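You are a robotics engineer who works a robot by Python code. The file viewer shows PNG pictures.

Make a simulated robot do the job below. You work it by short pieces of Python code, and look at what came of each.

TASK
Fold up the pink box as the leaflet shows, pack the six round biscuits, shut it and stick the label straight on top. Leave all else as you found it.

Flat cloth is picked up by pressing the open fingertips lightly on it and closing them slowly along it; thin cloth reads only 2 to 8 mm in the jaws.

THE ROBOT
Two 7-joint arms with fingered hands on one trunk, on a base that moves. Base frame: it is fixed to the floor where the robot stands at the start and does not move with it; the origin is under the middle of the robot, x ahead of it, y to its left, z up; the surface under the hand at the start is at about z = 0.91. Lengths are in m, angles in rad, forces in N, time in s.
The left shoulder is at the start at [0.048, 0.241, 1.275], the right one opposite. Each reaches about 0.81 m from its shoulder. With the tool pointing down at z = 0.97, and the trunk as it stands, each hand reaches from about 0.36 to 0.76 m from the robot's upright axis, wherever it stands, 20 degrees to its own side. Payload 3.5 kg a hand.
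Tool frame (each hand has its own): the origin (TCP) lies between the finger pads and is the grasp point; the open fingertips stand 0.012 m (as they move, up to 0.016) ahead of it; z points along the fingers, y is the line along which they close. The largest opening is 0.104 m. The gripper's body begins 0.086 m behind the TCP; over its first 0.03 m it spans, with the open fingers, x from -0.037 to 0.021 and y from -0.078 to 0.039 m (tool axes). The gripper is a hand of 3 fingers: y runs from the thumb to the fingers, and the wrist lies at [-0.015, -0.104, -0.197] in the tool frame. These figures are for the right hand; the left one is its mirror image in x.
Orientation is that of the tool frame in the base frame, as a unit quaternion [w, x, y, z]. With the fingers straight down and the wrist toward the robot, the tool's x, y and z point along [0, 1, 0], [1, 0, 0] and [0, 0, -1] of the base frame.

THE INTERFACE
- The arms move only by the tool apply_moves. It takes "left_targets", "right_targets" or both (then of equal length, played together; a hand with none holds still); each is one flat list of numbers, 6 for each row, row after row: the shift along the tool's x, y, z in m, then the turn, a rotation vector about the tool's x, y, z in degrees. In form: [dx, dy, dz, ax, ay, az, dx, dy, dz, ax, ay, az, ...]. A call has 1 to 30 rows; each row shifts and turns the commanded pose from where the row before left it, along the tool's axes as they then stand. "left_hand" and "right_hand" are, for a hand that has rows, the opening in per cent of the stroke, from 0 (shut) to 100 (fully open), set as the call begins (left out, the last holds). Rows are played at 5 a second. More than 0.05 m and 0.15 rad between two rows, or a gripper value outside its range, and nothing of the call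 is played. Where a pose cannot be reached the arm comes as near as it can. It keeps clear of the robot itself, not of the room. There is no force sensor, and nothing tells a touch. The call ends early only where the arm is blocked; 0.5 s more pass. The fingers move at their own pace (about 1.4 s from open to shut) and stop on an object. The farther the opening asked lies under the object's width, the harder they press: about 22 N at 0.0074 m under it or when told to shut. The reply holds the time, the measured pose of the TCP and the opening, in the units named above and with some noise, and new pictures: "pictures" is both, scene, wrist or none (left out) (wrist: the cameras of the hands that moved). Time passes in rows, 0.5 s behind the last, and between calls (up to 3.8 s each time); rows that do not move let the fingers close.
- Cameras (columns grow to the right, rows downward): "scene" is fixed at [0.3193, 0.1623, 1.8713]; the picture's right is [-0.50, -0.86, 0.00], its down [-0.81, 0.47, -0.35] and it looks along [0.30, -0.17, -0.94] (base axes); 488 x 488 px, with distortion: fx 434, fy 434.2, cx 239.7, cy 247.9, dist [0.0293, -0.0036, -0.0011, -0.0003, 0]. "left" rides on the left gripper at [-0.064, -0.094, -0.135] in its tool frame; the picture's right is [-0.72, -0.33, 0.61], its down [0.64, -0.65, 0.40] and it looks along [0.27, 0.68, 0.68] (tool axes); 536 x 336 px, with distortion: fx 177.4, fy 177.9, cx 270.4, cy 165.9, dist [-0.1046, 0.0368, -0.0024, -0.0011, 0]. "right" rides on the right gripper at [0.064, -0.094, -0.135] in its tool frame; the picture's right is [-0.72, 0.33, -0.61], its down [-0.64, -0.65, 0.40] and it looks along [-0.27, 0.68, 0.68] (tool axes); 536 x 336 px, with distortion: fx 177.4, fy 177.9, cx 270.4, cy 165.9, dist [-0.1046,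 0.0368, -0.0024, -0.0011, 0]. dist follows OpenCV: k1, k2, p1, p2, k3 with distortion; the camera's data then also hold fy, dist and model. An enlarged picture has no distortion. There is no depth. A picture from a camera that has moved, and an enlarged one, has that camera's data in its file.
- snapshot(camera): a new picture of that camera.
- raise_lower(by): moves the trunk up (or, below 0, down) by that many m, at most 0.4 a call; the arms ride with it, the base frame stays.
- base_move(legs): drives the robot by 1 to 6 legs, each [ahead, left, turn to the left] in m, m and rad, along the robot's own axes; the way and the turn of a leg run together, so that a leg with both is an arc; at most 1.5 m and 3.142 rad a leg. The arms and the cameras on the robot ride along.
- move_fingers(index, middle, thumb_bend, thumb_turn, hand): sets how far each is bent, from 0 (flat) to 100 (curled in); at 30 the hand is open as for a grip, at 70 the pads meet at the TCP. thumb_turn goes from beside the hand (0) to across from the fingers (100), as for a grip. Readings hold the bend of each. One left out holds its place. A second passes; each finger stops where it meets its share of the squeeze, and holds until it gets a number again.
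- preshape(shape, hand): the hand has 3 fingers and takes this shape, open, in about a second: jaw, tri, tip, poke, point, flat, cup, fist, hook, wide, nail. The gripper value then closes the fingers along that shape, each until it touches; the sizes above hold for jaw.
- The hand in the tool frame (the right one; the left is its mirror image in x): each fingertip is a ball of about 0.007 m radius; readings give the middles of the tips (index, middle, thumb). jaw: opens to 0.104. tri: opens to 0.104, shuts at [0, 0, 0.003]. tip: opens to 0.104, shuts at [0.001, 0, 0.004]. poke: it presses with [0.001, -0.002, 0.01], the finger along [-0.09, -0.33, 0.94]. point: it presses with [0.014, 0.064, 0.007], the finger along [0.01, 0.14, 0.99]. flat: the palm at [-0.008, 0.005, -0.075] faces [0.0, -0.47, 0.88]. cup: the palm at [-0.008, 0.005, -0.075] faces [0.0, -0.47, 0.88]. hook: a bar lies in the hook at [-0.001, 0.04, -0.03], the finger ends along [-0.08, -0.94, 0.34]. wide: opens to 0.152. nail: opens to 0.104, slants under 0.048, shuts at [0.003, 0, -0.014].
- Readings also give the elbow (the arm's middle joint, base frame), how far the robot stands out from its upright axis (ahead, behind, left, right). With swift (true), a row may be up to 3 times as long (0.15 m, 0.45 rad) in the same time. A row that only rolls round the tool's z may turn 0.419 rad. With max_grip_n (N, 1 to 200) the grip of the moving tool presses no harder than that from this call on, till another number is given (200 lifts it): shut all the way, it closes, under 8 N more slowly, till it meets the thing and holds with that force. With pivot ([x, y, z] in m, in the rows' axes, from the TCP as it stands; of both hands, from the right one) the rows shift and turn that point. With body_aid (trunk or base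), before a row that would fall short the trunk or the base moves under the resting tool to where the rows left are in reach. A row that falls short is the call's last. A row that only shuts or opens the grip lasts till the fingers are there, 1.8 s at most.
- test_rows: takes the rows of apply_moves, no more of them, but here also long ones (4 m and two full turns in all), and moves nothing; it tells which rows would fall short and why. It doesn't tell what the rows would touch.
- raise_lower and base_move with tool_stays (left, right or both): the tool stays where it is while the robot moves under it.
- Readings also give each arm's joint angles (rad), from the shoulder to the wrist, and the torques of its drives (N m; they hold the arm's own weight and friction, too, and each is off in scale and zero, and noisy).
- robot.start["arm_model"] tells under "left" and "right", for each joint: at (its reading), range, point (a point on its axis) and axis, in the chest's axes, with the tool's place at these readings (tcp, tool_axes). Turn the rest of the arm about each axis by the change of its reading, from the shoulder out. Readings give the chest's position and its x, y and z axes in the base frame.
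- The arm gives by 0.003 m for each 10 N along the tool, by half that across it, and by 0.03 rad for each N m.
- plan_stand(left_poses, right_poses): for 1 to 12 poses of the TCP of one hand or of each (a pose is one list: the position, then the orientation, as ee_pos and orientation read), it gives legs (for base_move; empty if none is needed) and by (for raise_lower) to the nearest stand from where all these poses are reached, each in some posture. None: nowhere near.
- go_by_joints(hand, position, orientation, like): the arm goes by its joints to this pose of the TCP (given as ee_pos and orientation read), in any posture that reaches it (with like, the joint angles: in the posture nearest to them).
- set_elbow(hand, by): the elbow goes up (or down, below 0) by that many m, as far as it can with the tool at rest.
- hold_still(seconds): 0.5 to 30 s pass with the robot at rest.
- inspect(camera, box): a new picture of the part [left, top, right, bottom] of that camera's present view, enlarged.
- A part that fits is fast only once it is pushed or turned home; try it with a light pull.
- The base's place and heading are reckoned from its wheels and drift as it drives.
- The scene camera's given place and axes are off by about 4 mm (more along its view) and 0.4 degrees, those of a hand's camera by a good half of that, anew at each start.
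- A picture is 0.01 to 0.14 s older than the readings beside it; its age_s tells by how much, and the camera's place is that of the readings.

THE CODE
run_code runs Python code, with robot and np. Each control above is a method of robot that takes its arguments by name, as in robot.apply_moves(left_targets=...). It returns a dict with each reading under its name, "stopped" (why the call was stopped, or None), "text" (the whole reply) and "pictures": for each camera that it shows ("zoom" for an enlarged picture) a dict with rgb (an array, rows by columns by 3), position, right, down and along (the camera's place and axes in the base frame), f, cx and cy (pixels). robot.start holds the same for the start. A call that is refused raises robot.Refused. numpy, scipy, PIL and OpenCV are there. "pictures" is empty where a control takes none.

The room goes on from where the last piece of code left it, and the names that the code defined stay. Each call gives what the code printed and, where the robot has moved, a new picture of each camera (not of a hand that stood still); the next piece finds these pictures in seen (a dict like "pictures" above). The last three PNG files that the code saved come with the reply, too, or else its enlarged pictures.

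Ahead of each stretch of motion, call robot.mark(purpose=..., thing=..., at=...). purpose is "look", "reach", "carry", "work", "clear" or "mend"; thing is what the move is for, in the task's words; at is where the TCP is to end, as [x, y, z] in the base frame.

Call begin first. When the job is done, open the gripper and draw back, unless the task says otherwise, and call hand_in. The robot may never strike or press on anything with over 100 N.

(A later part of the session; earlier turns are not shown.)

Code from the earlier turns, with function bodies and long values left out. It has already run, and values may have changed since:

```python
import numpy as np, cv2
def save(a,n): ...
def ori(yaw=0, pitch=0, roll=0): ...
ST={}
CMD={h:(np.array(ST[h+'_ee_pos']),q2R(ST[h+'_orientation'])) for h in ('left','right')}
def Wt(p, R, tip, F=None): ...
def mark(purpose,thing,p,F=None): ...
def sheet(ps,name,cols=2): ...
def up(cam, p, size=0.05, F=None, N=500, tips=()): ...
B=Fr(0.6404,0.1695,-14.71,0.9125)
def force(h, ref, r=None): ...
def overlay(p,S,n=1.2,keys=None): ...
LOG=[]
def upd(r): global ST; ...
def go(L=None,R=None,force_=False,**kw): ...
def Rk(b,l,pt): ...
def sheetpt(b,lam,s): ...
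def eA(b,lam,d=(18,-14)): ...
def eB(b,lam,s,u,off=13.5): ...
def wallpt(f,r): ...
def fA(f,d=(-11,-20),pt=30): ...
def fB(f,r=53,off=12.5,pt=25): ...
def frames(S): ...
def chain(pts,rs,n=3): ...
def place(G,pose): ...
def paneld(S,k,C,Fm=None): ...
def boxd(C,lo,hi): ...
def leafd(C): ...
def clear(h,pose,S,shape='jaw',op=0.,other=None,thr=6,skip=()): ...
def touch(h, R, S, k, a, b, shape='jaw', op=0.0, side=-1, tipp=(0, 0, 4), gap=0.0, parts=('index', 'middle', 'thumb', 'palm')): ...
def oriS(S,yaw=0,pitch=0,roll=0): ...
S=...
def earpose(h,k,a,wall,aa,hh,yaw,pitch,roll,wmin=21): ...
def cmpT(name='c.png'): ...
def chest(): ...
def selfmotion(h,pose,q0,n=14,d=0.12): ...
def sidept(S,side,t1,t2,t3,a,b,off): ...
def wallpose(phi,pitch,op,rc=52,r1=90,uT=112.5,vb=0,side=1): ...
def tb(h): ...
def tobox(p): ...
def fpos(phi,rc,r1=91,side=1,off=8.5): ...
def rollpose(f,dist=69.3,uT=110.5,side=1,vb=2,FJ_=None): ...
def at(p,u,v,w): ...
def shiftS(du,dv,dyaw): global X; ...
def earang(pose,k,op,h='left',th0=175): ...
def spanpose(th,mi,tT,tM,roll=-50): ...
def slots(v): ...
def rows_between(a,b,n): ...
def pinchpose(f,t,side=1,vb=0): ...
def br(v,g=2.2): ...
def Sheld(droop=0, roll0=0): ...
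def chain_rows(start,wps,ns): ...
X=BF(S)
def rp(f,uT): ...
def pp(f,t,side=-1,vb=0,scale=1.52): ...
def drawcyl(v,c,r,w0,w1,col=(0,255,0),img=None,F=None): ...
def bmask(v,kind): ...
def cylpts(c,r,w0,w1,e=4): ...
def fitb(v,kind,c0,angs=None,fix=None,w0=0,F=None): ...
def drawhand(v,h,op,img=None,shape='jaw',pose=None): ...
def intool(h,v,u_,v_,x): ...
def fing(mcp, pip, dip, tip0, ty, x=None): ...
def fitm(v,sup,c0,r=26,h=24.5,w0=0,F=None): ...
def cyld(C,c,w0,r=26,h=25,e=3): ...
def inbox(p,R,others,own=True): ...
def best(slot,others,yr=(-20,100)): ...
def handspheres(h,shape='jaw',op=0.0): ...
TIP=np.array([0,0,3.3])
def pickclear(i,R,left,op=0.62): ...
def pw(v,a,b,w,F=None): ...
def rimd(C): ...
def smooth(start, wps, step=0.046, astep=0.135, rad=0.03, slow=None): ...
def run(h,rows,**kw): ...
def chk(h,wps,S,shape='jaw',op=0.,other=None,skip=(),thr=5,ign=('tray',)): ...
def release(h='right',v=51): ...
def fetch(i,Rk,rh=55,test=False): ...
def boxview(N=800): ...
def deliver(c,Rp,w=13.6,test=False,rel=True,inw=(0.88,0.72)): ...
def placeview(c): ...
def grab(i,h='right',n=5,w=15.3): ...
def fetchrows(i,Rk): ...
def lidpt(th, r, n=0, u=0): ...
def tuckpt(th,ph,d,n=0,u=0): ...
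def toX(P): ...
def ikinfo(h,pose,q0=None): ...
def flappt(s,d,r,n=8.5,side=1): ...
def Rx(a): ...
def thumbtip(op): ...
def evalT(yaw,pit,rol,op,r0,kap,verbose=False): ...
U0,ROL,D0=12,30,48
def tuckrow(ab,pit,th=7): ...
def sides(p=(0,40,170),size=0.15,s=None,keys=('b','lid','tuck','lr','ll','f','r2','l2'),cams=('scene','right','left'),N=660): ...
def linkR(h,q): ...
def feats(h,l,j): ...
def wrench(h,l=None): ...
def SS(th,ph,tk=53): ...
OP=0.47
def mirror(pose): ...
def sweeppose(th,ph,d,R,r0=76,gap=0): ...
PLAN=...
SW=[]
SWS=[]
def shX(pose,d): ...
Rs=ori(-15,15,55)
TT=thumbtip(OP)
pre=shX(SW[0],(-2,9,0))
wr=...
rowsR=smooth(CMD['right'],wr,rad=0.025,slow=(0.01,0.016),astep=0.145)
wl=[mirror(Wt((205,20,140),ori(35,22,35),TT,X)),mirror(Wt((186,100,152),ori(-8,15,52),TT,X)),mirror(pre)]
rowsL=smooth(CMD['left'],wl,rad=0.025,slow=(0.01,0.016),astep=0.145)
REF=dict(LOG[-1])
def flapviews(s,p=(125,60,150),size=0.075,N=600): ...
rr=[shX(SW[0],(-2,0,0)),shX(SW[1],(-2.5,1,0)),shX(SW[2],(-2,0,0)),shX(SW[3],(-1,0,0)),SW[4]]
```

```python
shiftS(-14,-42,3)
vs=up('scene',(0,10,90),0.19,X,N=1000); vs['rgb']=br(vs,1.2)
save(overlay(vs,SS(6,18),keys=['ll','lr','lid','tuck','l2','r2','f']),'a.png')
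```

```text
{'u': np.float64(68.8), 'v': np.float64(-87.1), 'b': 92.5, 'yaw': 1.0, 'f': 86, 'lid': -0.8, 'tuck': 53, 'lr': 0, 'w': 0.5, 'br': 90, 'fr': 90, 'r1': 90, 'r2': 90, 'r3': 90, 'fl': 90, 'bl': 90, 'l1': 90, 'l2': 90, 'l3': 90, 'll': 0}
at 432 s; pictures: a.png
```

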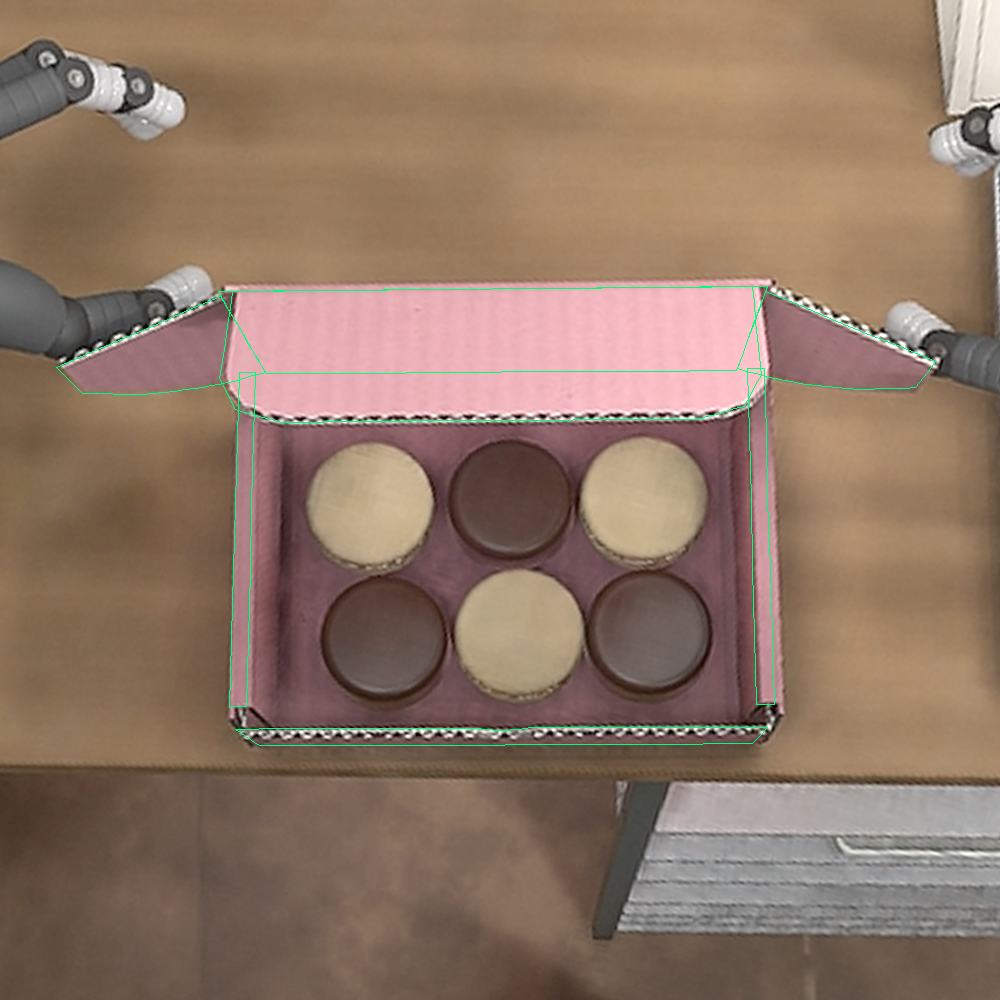

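```python
shiftS(1,-0.4,0)
G=handspheres('right','jaw',OP); th_=G['thumb']
for o in [(-15,15,55),(-40,15,55),(-45,15,50),(-50,15,55),(-55,10,55)]:
    R=ori(*o); a=R@(th_[9,:3]-th_[6,:3]); b=R@(th_[6,:3]-th_[3,:3])
    print(o,'distal',round(np.degrees(np.arctan2(a[1],-a[0]))),round(np.degrees(np.arcsin(-a[2]/np.linalg.norm(a)))),'prox',round(np.degrees(np.arctan2(b[1],-b[0]))))
TH=np.array(chain([tuple(th_[i,:3]) for i in (0,3,6,9)],[17,12,9,7.2],n=8))
def paddle(th,ph,R,k,r0=84,gap=0):
    # sphere k of the thumb tangent to the flap's outer edge
    s=SS(th,ph); E=flappt(s,63.5,r0,0.6); a=R@(th_[9,:3]-th_[6,:3]); n=np.array([a[1],-a[0],0]); n/=np.linalg.norm(n)
    i=int(k); c=TH[i]+(TH[min(i+1,24)]-TH[i])*(k-i)
    return Wt(E+n*(c[3]+0.8+gap),R,c[:3],X)
Rp2=ori(-47,15,53)
PL=[(2,8,Rp2,21,6),(2,8,Rp2,21,0),(4,20,Rp2,20.5,0),(5,33,Rp2,20,0),(5,46,Rp2,19.5,0),(5,59,Rp2,19,0),(5,72,Rp2,18,0)]
SW=[]
for th,ph,R,k,g in PL:
    pose=paddle(th,ph,R,k,gap=g); SW.append(pose); s=SS(th,ph)
    print(ph,np.round(X.b(pose[0]+pose[1]@TT/1000)*1000),clear('right',pose,s,'jaw',OP,thr=12))
for h in ('right','left'):
    q=ST[h+'_joint angles']
    for i in (0,3,6):
        q,s_=ikinfo(h,SW[i] if h=='right' else mirror(SW[i]),q); print(h,i,s_)
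go(L=[mirror(a) for a in SW],R=SW,test=True);
```

```text
{'u': np.float64(69.8), 'v': np.float64(-87.5), 'b': 92.5, 'yaw': 1.0, 'f': 86, 'lid': -0.8, 'tuck': 53, 'lr': 0, 'w': 0.5, 'br': 90, 'fr': 90, 'r1': 90, 'r2': 90, 'r3': 90, 'fl': 90, 'bl': 90, 'l1': 90, 'l2': 90, 'l3': 90, 'll': 0}
(-15, 15, 55) distal 48 27 prox 28
(-40, 15, 55) distal 73 27 prox 53
(-45, 15, 50) distal 81 31 prox 60
(-50, 15, 55) distal 83 27 prox 63
(-55, 10, 55) distal 86 30 prox 65
8 [169.  67. 152.] ['thumb-lr 7']
8 [163.  66. 152.] ['thumb-lr 1']
20 [160.  52. 150.] ['thumb-lr 1']
33 [154.  39. 148.] ['thumb-lr 1']
46 [145.  29. 146.] ['thumb-lr 0']
59 [134.  22. 144.] ['thumb-lr 0']
72 [121.  18. 142.] ['thumb-lr 0']
right 0 e0 m0.21 q[0.3, 0.9, -0.8, 2.3, -0.4, -1.1, 2.2] elb[508.0, -374.0, 223.0]
right 3 e0 m0.14 q[-0.0, 0.7, -0.5, 2.4, -0.4, -1.1, 2.0] elb[463.0, -428.0, 171.0]
right 6 e0 m0.10 q[-0.1, 0.5, -0.5, 2.4, -0.5, -1.1, 1.8] elb[407.0, -460.0, 138.0]
left 0 e0 m0.20 q[-0.1, 0.2, -0.3, 2.3, -0.5, -1.0, 1.5] elb[-241.0, -444.0, 113.0]
left 3 e0 m0.15 q[-0.1, 0.2, -0.4, 2.4, -0.6, -1.1, 1.6] elb[-259.0, -459.0, 117.0]
left 6 e0 m0.15 q[-0.1, 0.2, -0.6, 2.4, -0.7, -1.1, 1.7] elb[-250.0, -464.0, 116.0]
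11 rows: every row is in reach
left fingertips at the last pose, as now bent (base frame): [[0.636, 0.266, 1.075], [0.634, 0.277, 1.062], [0.583, 0.235, 1.055]]
right fingertips at the last pose, as now bent (base frame): [[0.56, -0.047, 1.077], [0.553, -0.055, 1.064], [0.527, 0.005, 1.057]]
at 432 s; pictures: scene
```

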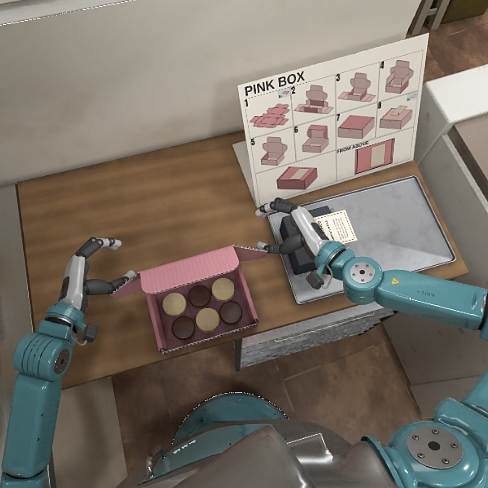

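```python
print(tb('left'),tb('right'))
pre=shX(SW[0],(1,2,0))
rowsR=smooth(CMD['right'],[Wt((160,72,150),ori(-24,15,55),TT,X),pre],rad=0.01,astep=0.12)
rowsL=smooth(CMD['left'],[mirror(Wt((150,84,150),ori(-16,15,55),TT,X)),mirror(Wt((168,78,151),ori(-30,15,54),TT,X)),mirror(pre)],rad=0.012,step=0.03,astep=0.14)
print(len(rowsR),len(rowsL))
for h,rows in (('right',rowsR),('left',rowsL)):
    print([clear(h,a,SS(2,9),'jaw',OP,thr=8) for a in rows])
mark('mend','side flaps of the lid',X.b(pre[0])*1000,X)
go(L=rowsL,R=rowsR,step=0.05,astep=0.15); print(tb('left'),tb('right')); REF=dict(LOG[-1])
def flapviews(s,p=(125,60,150),size=0.075,N=600):
    o=[]
    v=up('left',(-p[0],p[1],p[2]),size,X,N=N); v['rgb']=br(v,1.2); o.append(overlay(v,s,keys=['ll','lid','l2']))
    v=up('right',p,size,X,N=N); v['rgb']=br(v,1.2); o.append(overlay(v,s,keys=['lr','lid','r2']))
    sheet(o,'a.png',cols=2)
    v=up('scene',(0,15,110),0.21,X,N=1200); v['rgb']=br(v,1.2); save(overlay(v,s,keys=['ll','lr','lid','tuck','l2','r2','f'])[230:980],'b.png')
flapviews(SS(2,8))
```

```text
[[-121.3, 137.4, 165.6], [-131.2, 138.5, 151.9], [-112.1, 75.7, 145.6]] [[161.3, 119.8, 166.9], [171.6, 121.3, 153.8], [146.3, 60.5, 146.0]]
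5 6
[['thumb-lr 2'], ['thumb-lr 5'], ['thumb-lr 6'], ['thumb-lr 7'], []]
[['thumb-ll -3'], ['thumb-ll 6'], [], [], [], []]
left cmd [-125.3   -2.8  162.2] tcp [-125.2   -2.4  161.4] fk [-126.8   -2.9  162.5] rot [ 0.1 -0.3 -0.2] w 0.0498 [51.0, 51.0, 51.0, 100.0] 
   tips [[-143.6, 23.1, 171.9], [-152.3, 17.7, 158.6], [-100.7, -21.0, 151.4]] 
   q [-0.108, 0.021, -0.237, 2.307, -0.414, -0.944, 1.297] elb [-201. -452.  111.]
right cmd [261.9   3.9 162.2] tcp [260.8   2.8 163.5] fk [260.4   3.3 163.3] rot [0.3 0.2 0.2] w 0.0498 [51.0, 51.0, 52.0, 100.0] 
   tips [[277.7, 28.7, 174.4], [287.7, 24.7, 161.5], [236.2, -18.0, 153.3]] 
   q [0.726, 1.072, -1.285, 2.3, -0.358, -1.243, 2.532] elb [ 534. -328.  284.]
[[-211.4, 114.3, 171.9], [-220.3, 109.0, 158.6], [-169.3, 69.5, 151.4]] [[209.9, 112.5, 174.4], [219.8, 108.4, 161.5], [167.6, 66.6, 153.3]]
at 434 s; pictures: scene, right, left, a.png, b.png
```

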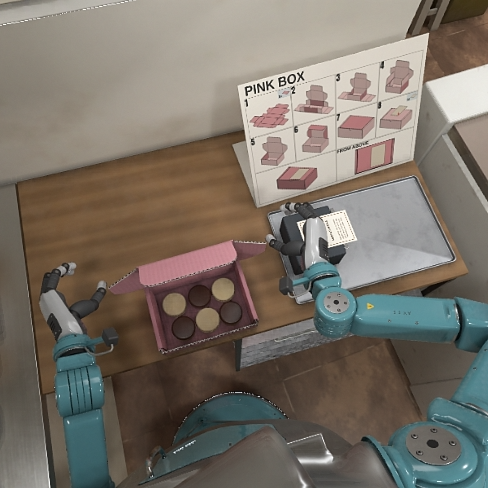

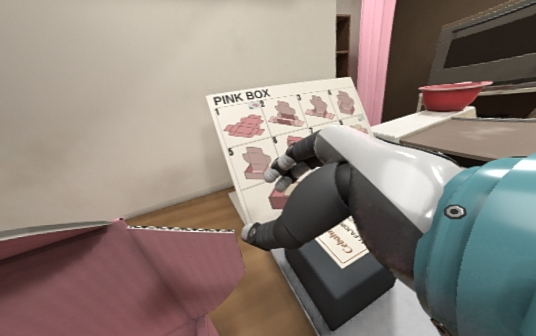

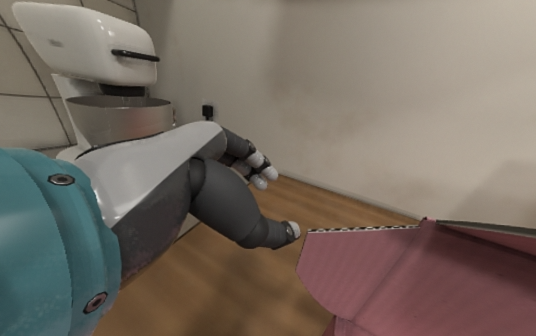

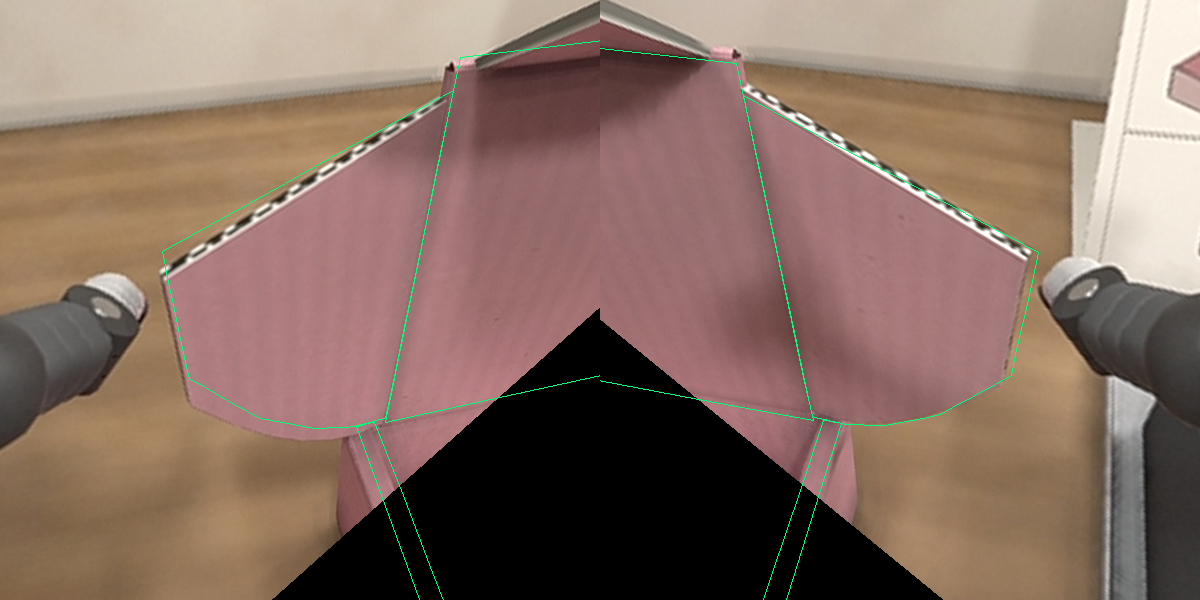

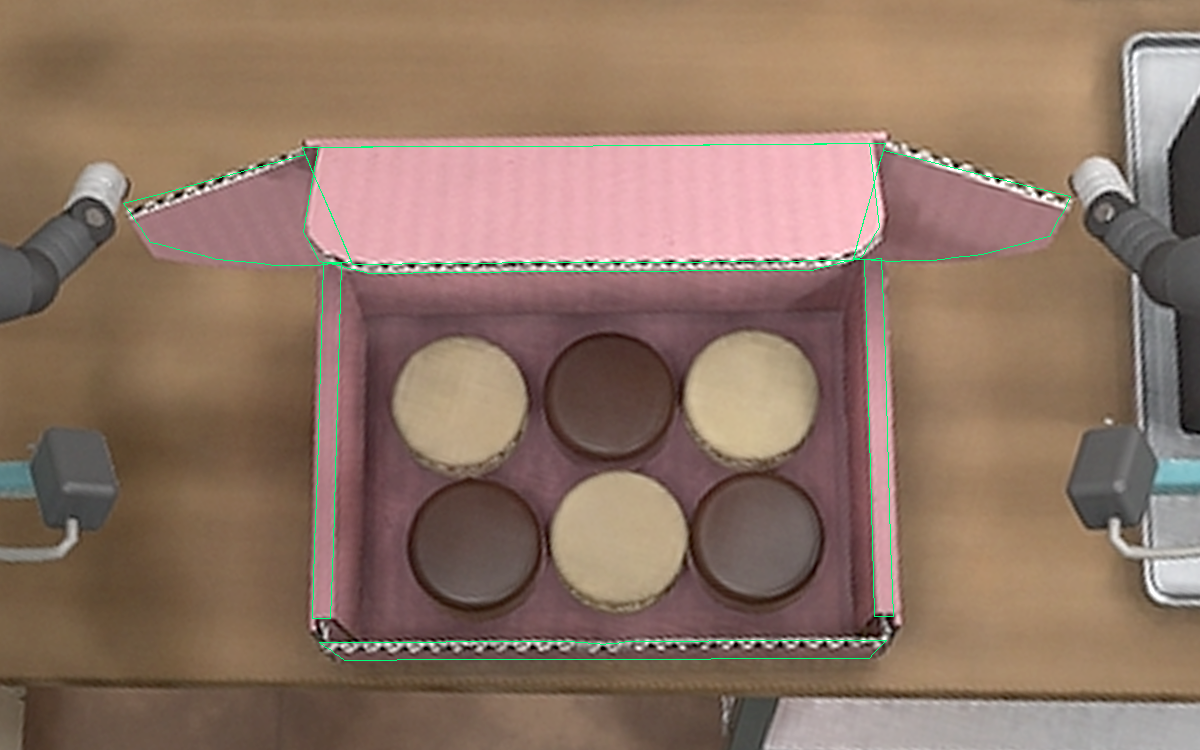

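```python
rr=[paddle(2,12,Rp2,21),paddle(2.5,22,Rp2,20.5),paddle(3,33,Rp2,20),paddle(3,45,Rp2,19.5)]
print([np.round(X.b(p[0]+p[1]@TT/1000)*1000).tolist() for p in rr])
mark('work','side flaps of the lid',X.b(rr[-1][0])*1000,X)
go(L=[mirror(a) for a in rr],R=rr,step=0.018,astep=0.15); print(tb('left'),tb('right'),force('left',REF),force('right',REF))
flapviews(SS(3,45),p=(115,40,140))
```

```text
[[162.0, 62.0, 152.0], [159.0, 52.0, 151.0], [154.0, 42.0, 149.0], [146.0, 33.0, 148.0]]
left cmd [-100.6  -38.9  157.7] tcp [-100.9  -39.6  159.9] fk [-103.   -40.2  160. ] rot [ 0.  -0.1 -0.3] w 0.049 [51.0, 51.0, 51.0, 100.0] 
   tips [[-119.2, -14.1, 170.5], [-128.1, -19.6, 157.1], [-77.6, -57.9, 148.9]] 
   q [-0.195, 0.086, -0.387, 2.384, -0.586, -0.984, 1.452] elb [-215. -484.  115.]
right cmd [238.4 -33.  157.7] tcp [240.3 -34.4 161.2] fk [238.4 -34.6 160.7] rot [0.3 0.1 0.3] w 0.0485 [51.0, 51.0, 52.0, 100.0] 
   tips [[257.1, -8.5, 172.1], [267.1, -12.5, 159.3], [217.7, -53.2, 150.4]] 
   q [0.663, 1.04, -1.328, 2.405, -0.454, -1.374, 2.522] elb [ 531. -331.  270.]
[[-187.7, 76.7, 170.5], [-196.6, 71.4, 157.1], [-146.9, 32.1, 148.9]] [[188.7, 75.7, 172.1], [198.6, 71.6, 159.3], [148.5, 31.7, 150.4]] [-2.4  3.   0.1] [2.3 1.9 0.5]
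at 436 s; pictures: scene, right, left, a.png, b.png
```

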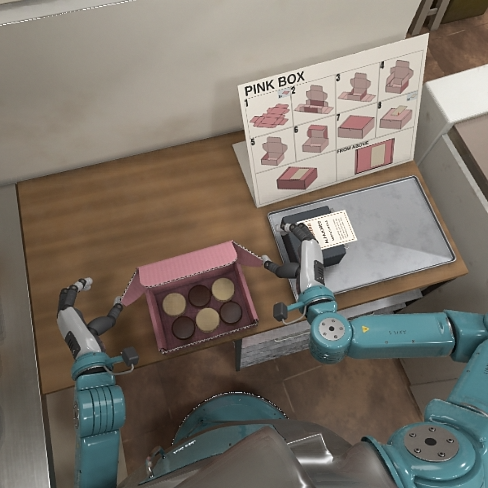

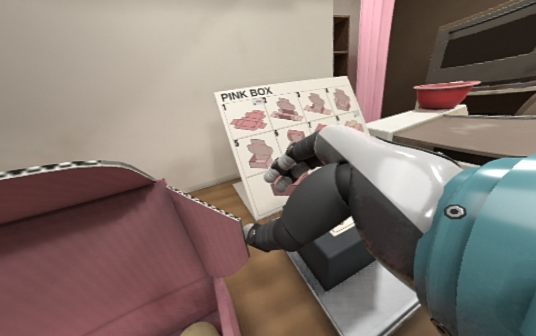

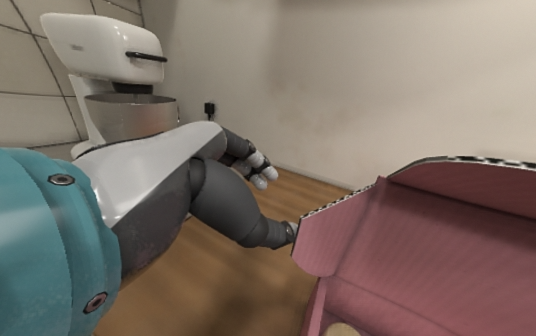

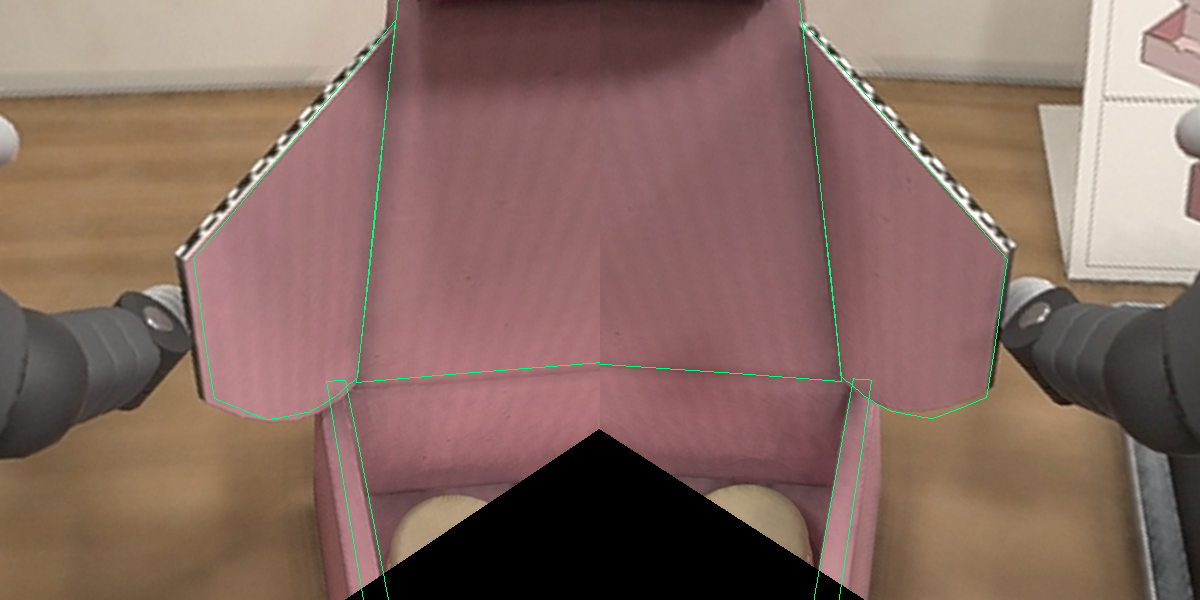

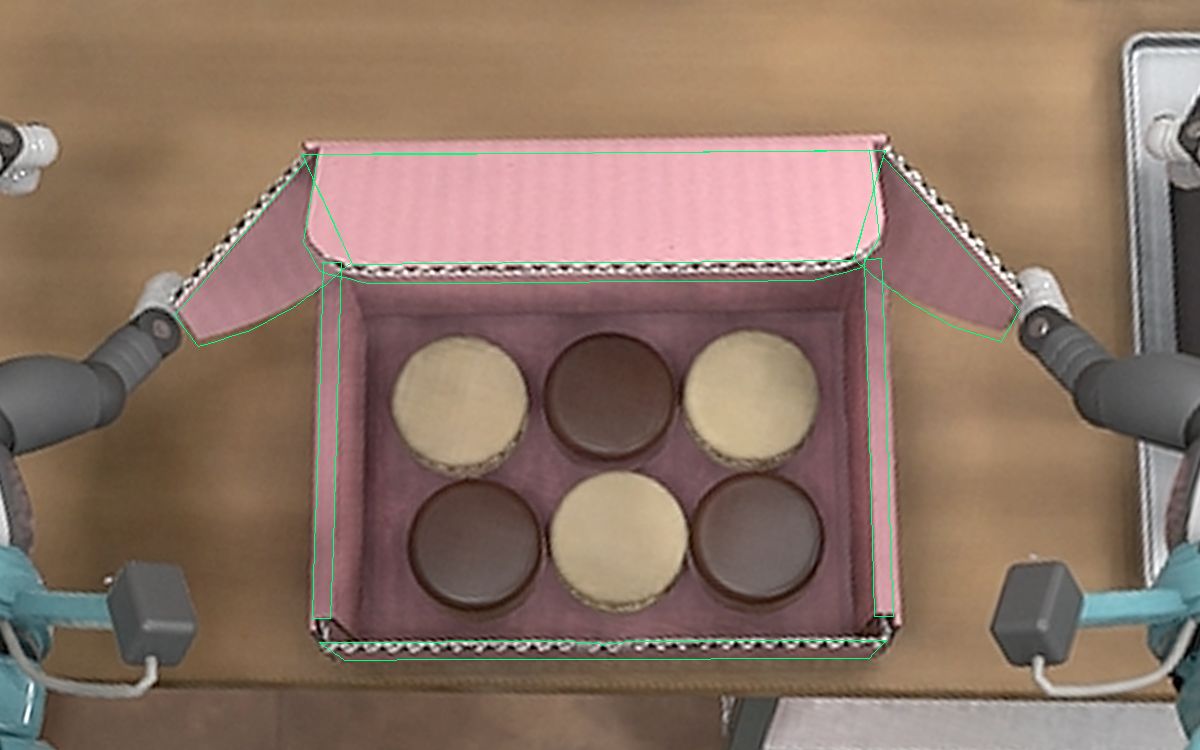

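```python
def face(th,ph,d,R,r0=78,comp=2.0): return Wt(flappt(SS(th,ph),d,r0,8.5-comp),R,TT,X)
rr=[shX(paddle(3,57,Rp2,19),(-1.5,0,0)),shX(paddle(3,69,ori(-45,15,53),18.5),(-2,0,0)),face(3,80,49,ori(-37,15,54)),face(3,90,48,ori(-29,15,54)),face(3,97,47,ori(-21,15,55)),face(3,102,46,ori(-13,14,55)),face(3,103,46,ori(-5,14,55))]
print([np.round(X.b(p[0]+p[1]@TT/1000)*1000).tolist() for p in rr])
LHn=place(handspheres('left','jaw',OP),mirror(rr[2])); print([clear('right',a,SS(3,p_),'jaw',OP,thr=12,other=place(handspheres('left','jaw',OP),mirror(a))) for a,p_ in zip(rr,(57,69,80,90,97,102,103))])
go(L=[mirror(a) for a in rr],R=rr,step=0.03,astep=0.15); print(tb('left'),tb('right'),force('left',REF),force('right',REF))
flapviews(SS(3,103),p=(95,35,125))
```

```text
[[134.0, 26.0, 146.0], [121.0, 21.0, 145.0], [109.0, 15.0, 149.0], [100.0, 14.0, 149.0], [95.0, 15.0, 149.0], [91.0, 16.0, 149.0], [90.0, 16.0, 149.0]]
[['thumb-lr -1'], ['thumb-lr -2'], ['thumb-lr -2'], ['thumb-lr -2'], ['thumb-lr -2'], ['index-lid 7', 'index-lr 8', 'thumb-lr -2'], ['index-lid 5', 'index-lr 8', 'middle-lid 9', 'middle-lr 11', 'thumb-lr -2']]
left cmd [-26.  -43.4 158.1] tcp [-24.7 -44.5 158.3] fk [-26.4 -45.7 157.9] rot [ 0.1  0.  -0.1] w 0.0502 [51.0, 51.0, 50.0, 100.0] 
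   tips [[-21.4, -13.2, 168.6], [-31.1, -11.5, 154.9], [-19.4, -77.1, 148.5]] 
   q [0.195, 0.7, -0.606, 2.231, 0.3, -0.621, 1.368] elb [-380. -376.  175.]
right cmd [164.  -40.1 158.1] tcp [164.1 -40.9 158.6] fk [162.6 -41.7 159.2] rot [ 0.2 -0.3  0.3] w 0.0504 [51.0, 51.0, 51.0, 100.0] 
   tips [[159.2, -10.3, 169.2], [168.9, -6.6, 156.0], [159.6, -73.2, 148.3]] 
   q [0.86, 1.155, -1.391, 2.183, -0.347, -0.367, 2.443] elb [ 548. -326.  313.]
[[-89.9, 75.9, 168.6], [-99.6, 77.8, 154.9], [-89.0, 12.0, 148.5]] [[90.7, 75.6, 169.2], [100.5, 79.1, 156.0], [90.0, 12.7, 148.3]] [13.5  7.  -6.5] [ 1.3 -0.1  1. ]
at 438 s; pictures: scene, right, left, a.png, b.png
```

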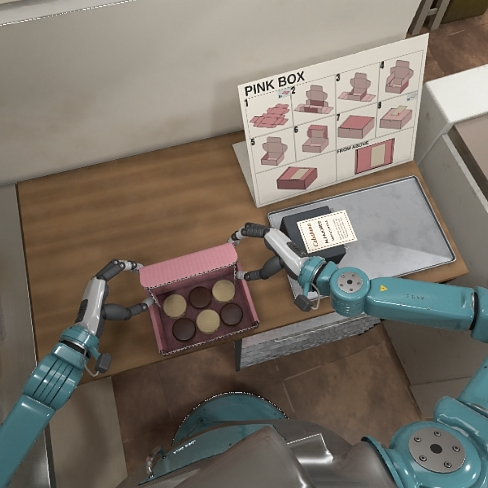

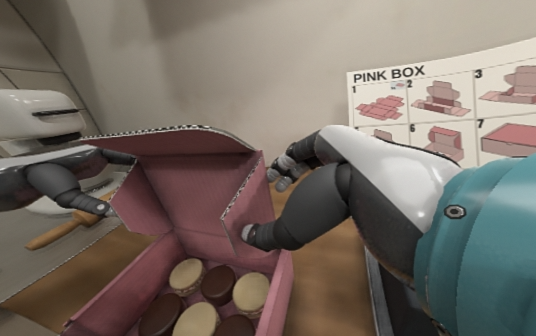

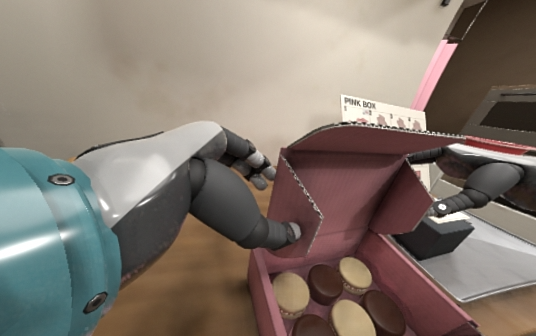

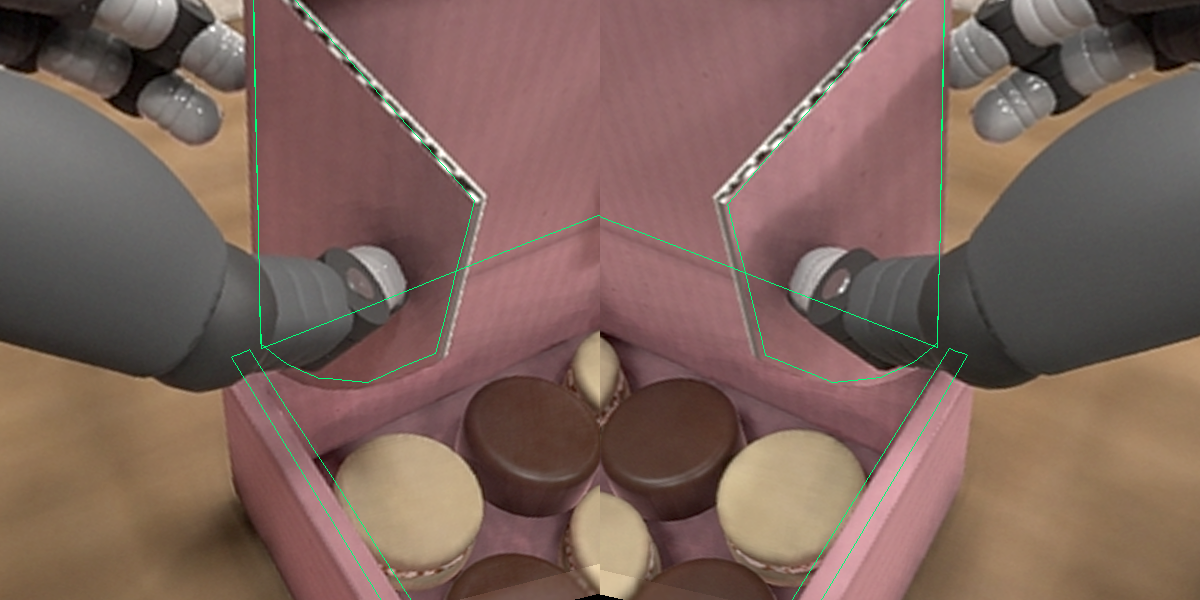

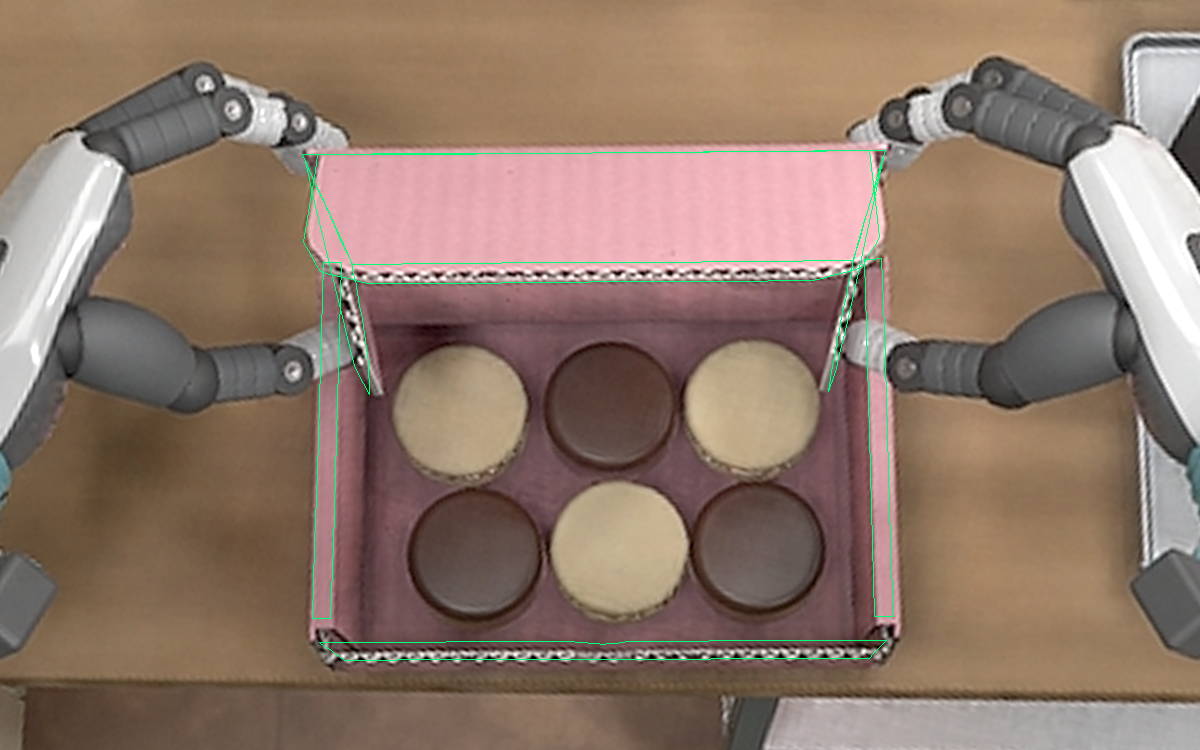

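```python
rr=[]
for i,t in enumerate(np.linspace(0,1,8)[1:]):
    e=t*t*(3-2*t)*0.5+0.5*t
    rr.append(Wt((90+1.5*t,15+69*e,148.5),ori(-5+29*t,14-2*t,55),TT,X))
mark('work','pink box',X.b(rr[-1][0])*1000,X)
go(L=[mirror(a) for a in rr],R=rr,step=0.03,astep=0.15)
shiftS(0,61,0); print(tb('left'),tb('right'))
flapviews(SS(1.5,103),p=(95,35,125))
```

```text
left cmd [-13.6  24.1 156.9] tcp [-13.6  22.1 157.6] fk [-13.8  22.6 159.1] rot [ 0.  -0.3 -0.3] w 0.0495 [51.0, 51.0, 51.0, 100.0] 
   tips [[4.7, 48.1, 166.9], [-3.1, 53.9, 153.1], [-24.4, -7.8, 148.0]] 
   q [0.878, 0.74, -1.072, 1.581, 2.019, -0.518, -0.049] elb [-384. -252.  259.]
right cmd [149.2  27.  156.9] tcp [149.2  25.9 159.7] fk [149.7  25.8 161. ] rot [ 0.1  0.2 -0. ] w 0.0496 [51.0, 51.0, 52.0, 100.0] 
   tips [[130.2, 50.8, 169.2], [137.1, 58.2, 155.9], [160.0, -3.2, 150.6]] 
   q [1.269, 0.867, -1.632, 1.489, -0.265, 0.51, 2.454] elb [ 493. -239.  337.]
{'u': np.float64(68.7), 'v': np.float64(-26.5), 'b': 92.5, 'yaw': 1.0, 'f': 86, 'lid': -0.8, 'tuck': 53, 'lr': 0, 'w': 0.5, 'br': 90, 'fr': 90, 'r1': 90, 'r2': 90, 'r3': 90, 'fl': 90, 'bl': 90, 'l1': 90, 'l2': 90, 'l3': 90, 'll': 0}
[[-62.6, 75.7, 166.9], [-70.3, 81.7, 153.1], [-92.7, 20.4, 148.0]] [[62.8, 76.2, 169.2], [69.9, 83.5, 155.9], [91.7, 21.7, 150.6]]
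at 440 s; pictures: scene, right, left, a.png, b.png
```

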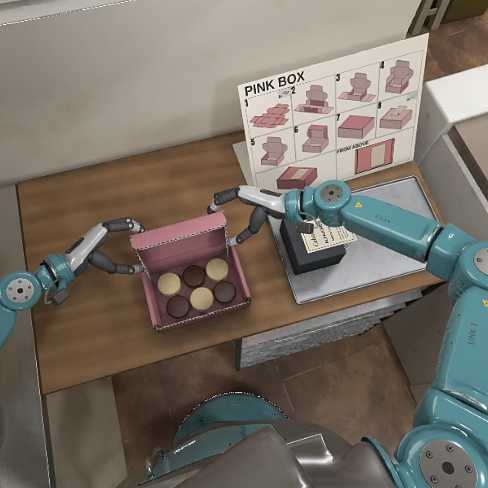

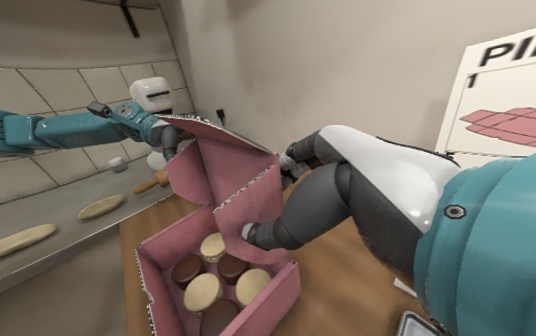

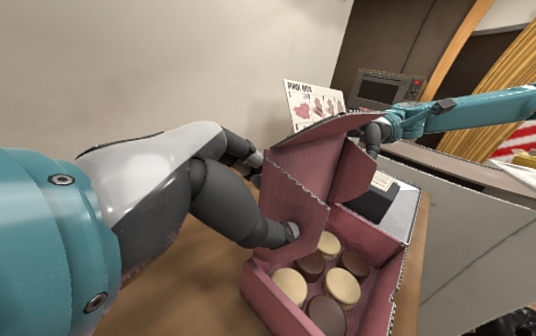

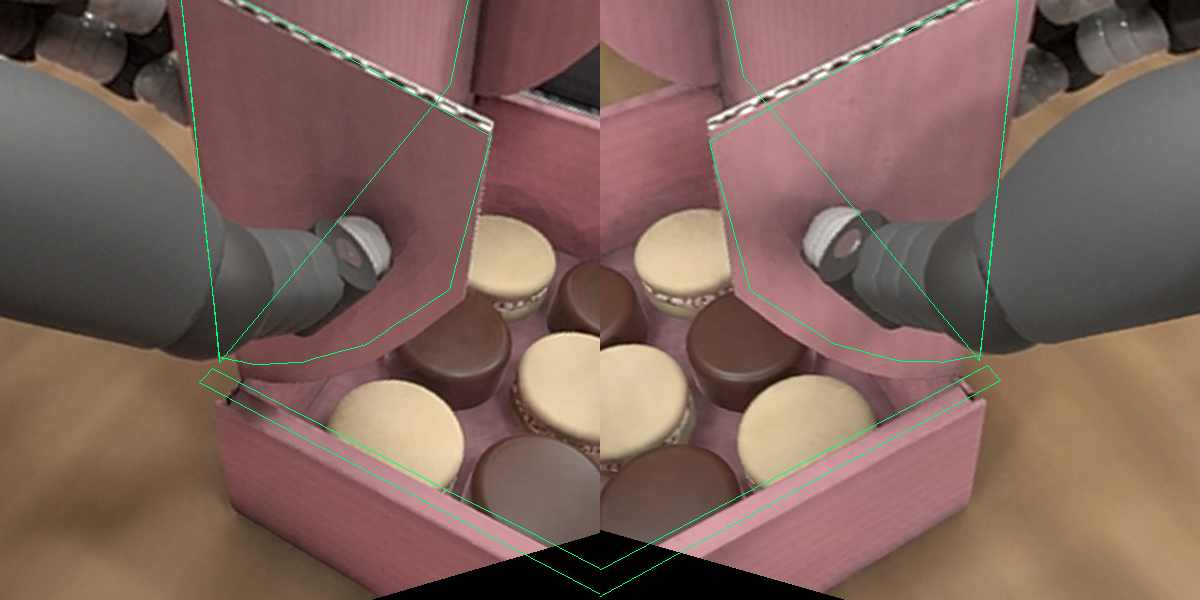

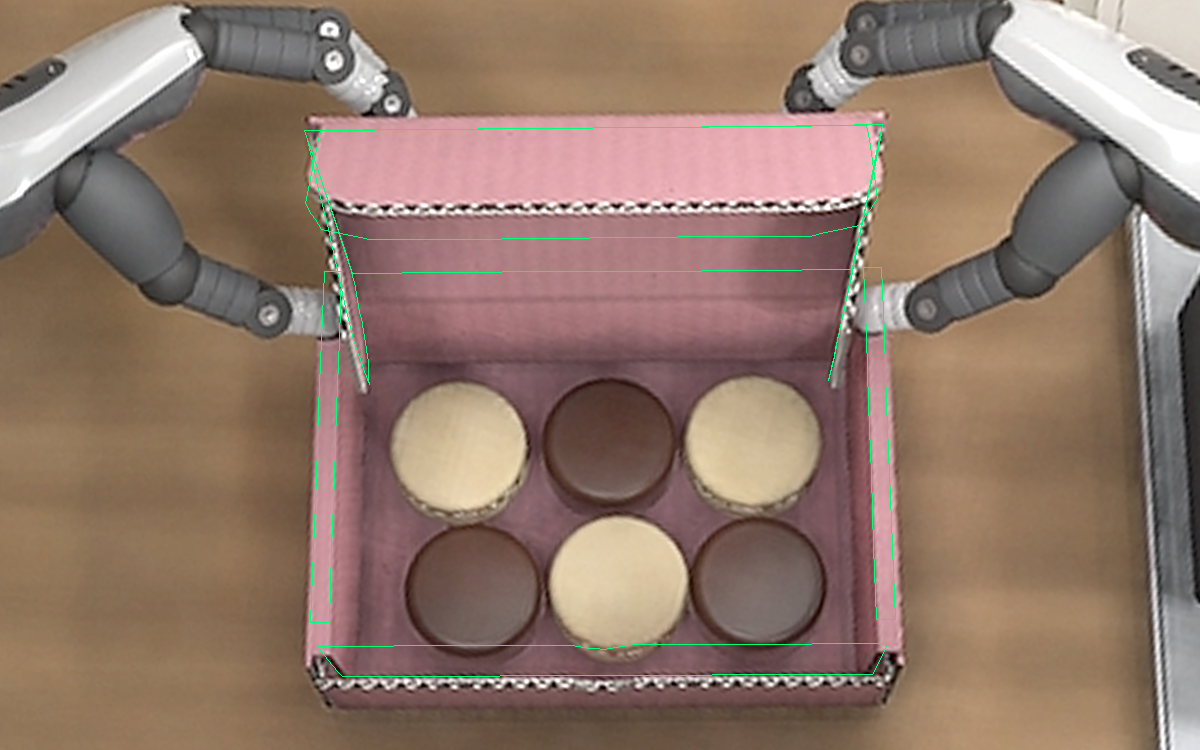

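```python
shiftS(0,-13,0)
s0=SS(-6,102); L0=np.linalg.inv(frames(s0)['lr'])@np.r_[B.b(CMD['right'][0]+CMD['right'][1]@TT/1000)*1000,1]; print(L0[0]-92.5,L0[1]-142,L0[2])
d0,r0_,n0=L0[0]-92.5,L0[1]-142,-L0[2]; Rb0=X.R.T@CMD['right'][1]
def pull(th,kap=0.62): return Wt(flappt(SS(th,102),d0,r0_+max(0,th-20)*0.15,n0),Rx(kap*(th+6))@Rb0,TT,X)
ths=(0,6,12,18,24,30,36,42); rr=[pull(t) for t in ths]
for t,a in zip(ths,rr): print(t,np.round(X.b(a[0]+a[1]@TT/1000)*1000),clear('right',a,SS(t,102),'jaw',OP,thr=12))
go(L=[mirror(a) for a in rr],R=rr,step=0.03,astep=0.15,test=True);
```

```text
{'u': np.float64(68.9), 'v': np.float64(-39.5), 'b': 92.5, 'yaw': 1.0, 'f': 86, 'lid': -0.8, 'tuck': 53, 'lr': 0, 'w': 0.5, 'br': 90, 'fr': 90, 'r1': 90, 'r2': 90, 'r3': 90, 'fl': 90, 'bl': 90, 'l1': 90, 'l2': 90, 'l3': 90, 'll': 0}
37.411066978421815 71.68465265596598 -5.693162997383666
0 [ 92.  28. 145.] ['index-lid 5', 'thumb-lr -3']
6 [ 92.  21. 141.] ['index-lid 6', 'thumb-lr -3']
12 [ 92.  14. 135.] ['index-lid 7', 'thumb-lr -3']
18 [ 92.   8. 130.] ['index-lid 7', 'thumb-lr -3']
24 [ 92.   2. 124.] ['index-lid 8', 'thumb-lr -3']
30 [ 92.  -3. 118.] ['index-lid 8', 'thumb-lr -3']
36 [ 92.  -8. 111.] ['index-lid 9', 'thumb-lr -3']
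42 [ 92. -12. 103.] ['index-lid 9', 'thumb-lr -3']
8 rows: every row is in reach
left fingertips at the last pose, as now bent (base frame): [[0.624, 0.167, 1.059], [0.638, 0.172, 1.051], [0.594, 0.205, 1.016]]
right fingertips at the last pose, as now bent (base frame): [[0.595, 0.046, 1.06], [0.605, 0.036, 1.052], [0.549, 0.027, 1.017]]
at 440 s; pictures: scene
```

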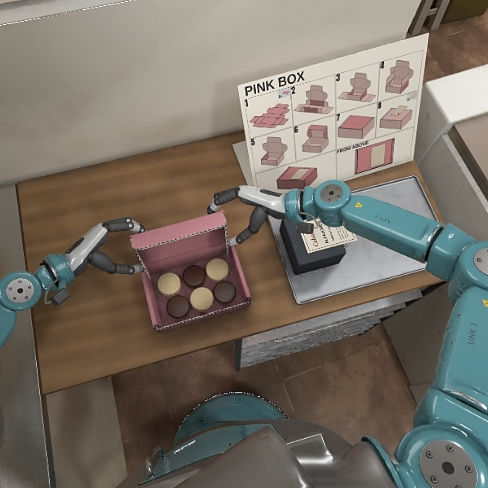

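```python
mark('work','lid',X.b(rr[-1][0])*1000,X)
go(L=[mirror(a) for a in rr],R=rr,step=0.03,astep=0.15); print(tb('left'),tb('right'))
flapviews(SS(42,102),p=(95,10,100))
```

```text
left cmd [-12.7 -32.  125.2] tcp [-11.8 -32.2 125.5] fk [-13.  -32.4 127.7] rot [ 0.1 -0.3  0.2] w 0.0498 [50.0, 51.0, 50.0, 100.0] 
   tips [[6.3, -13.9, 146.4], [-1.7, -2.1, 137.3], [-22.1, -54.8, 102.8]] 
   q [0.374, 0.714, -0.724, 1.813, 2.025, -0.365, -0.771] elb [-382. -336.  194.]
right cmd [150.2 -29.1 125.2] tcp [150.6 -29.7 127.4] fk [149.8 -29.7 129. ] rot [ 0.  -0.1  0. ] w 0.05 [51.0, 51.0, 50.0, 100.0] 
   tips [[131.6, -12.9, 148.1], [138.5, 0.2, 140.1], [162.5, -51.7, 105.9]] 
   q [0.661, 0.955, -1.103, 1.733, -0.202, 0.403, 1.663] elb [ 513. -317.  261.]
[[-62.1, 26.6, 146.4], [-69.9, 38.6, 137.3], [-91.3, -13.7, 102.8]] [[63.2, 25.5, 148.1], [70.3, 38.4, 140.1], [93.3, -13.8, 105.9]]
at 442 s; pictures: scene, right, left, a.png, b.png
```

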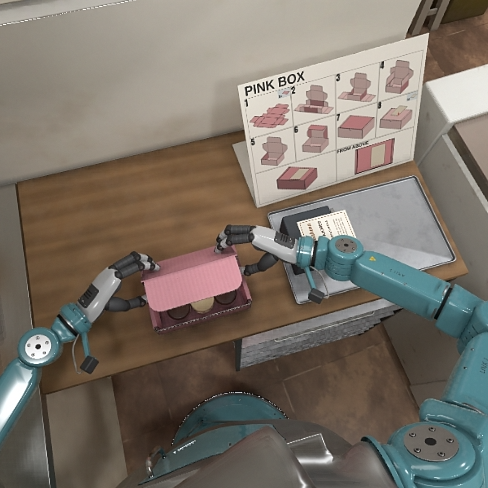

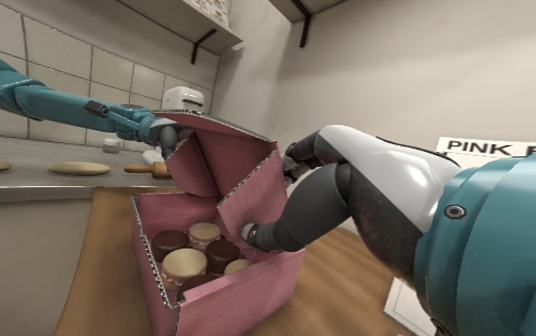

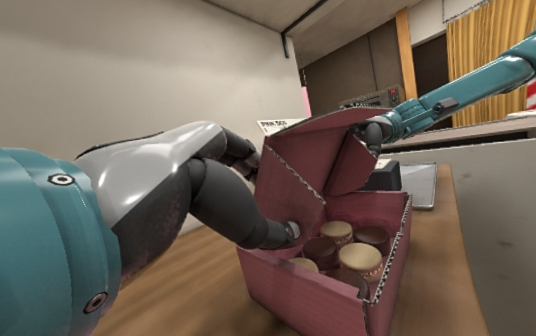

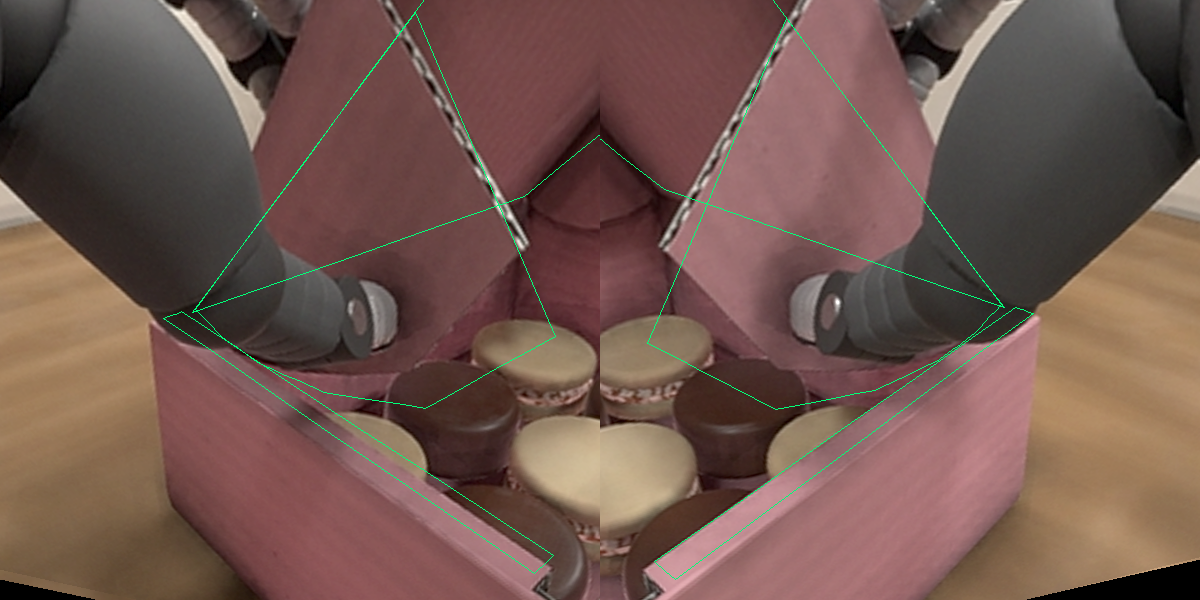

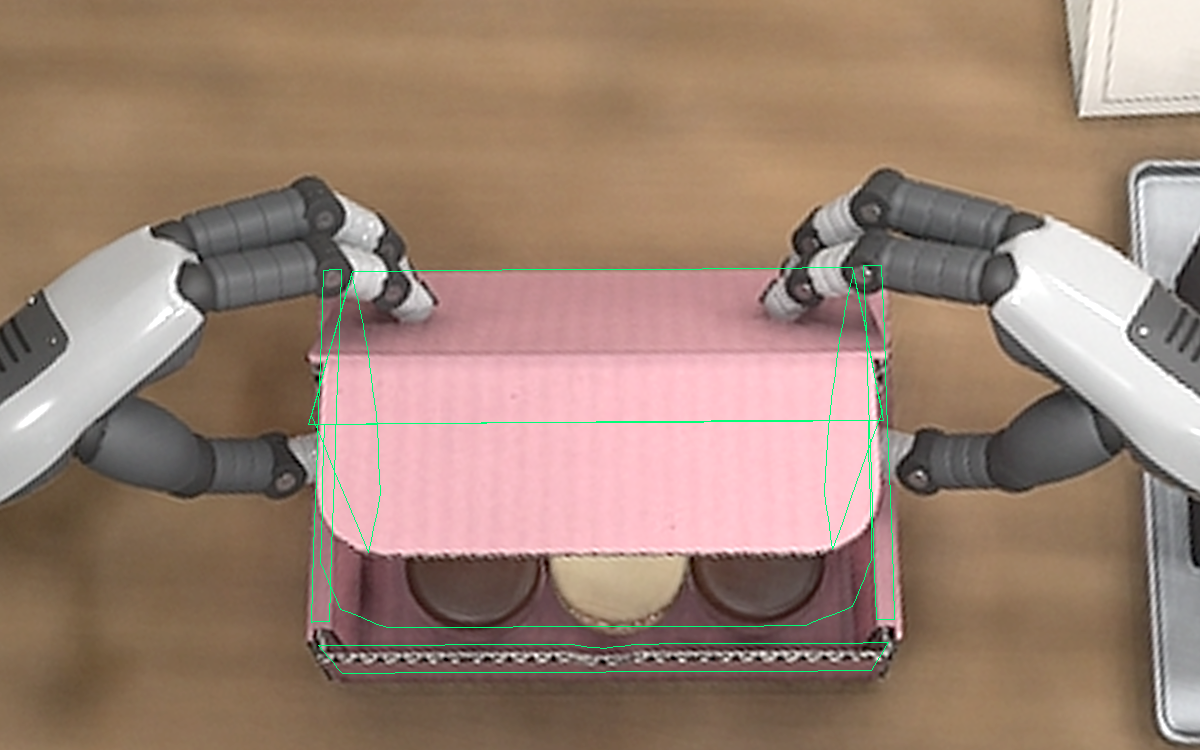

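```python
shiftS(0,-3.5,0); s=SS(30,101)
o=[]
for cam,p in (('left',(88,45,80)),('right',(-88,45,80))):
    v=up(cam,p,0.055,X,N=600); v['rgb']=br(v,2.2); o.append(v['rgb'])
for cam,p in (('left',(-92,10,105)),('right',(92,10,105))):
    v=up(cam,p,0.075,X,N=600); v['rgb']=br(v,1.3); o.append(overlay(v,s,keys=['ll','lr','lid','tuck','l2','r2']))
sheet(o,'a.png',cols=2); print(tb('left'),tb('right'))
```

```text
{'u': np.float64(69.0), 'v': np.float64(-43.0), 'b': 92.5, 'yaw': 1.0, 'f': 86, 'lid': -0.8, 'tuck': 53, 'lr': 0, 'w': 0.5, 'br': 90, 'fr': 90, 'r1': 90, 'r2': 90, 'r3': 90, 'fl': 90, 'bl': 90, 'l1': 90, 'l2': 90, 'l3': 90, 'll': 0}
[[-62.1, 30.1, 146.4], [-69.9, 42.1, 137.3], [-91.3, -10.2, 102.8]] [[63.1, 29.0, 148.1], [70.2, 41.9, 140.1], [93.3, -10.3, 105.9]]
at 442 s; pictures: a.png
```

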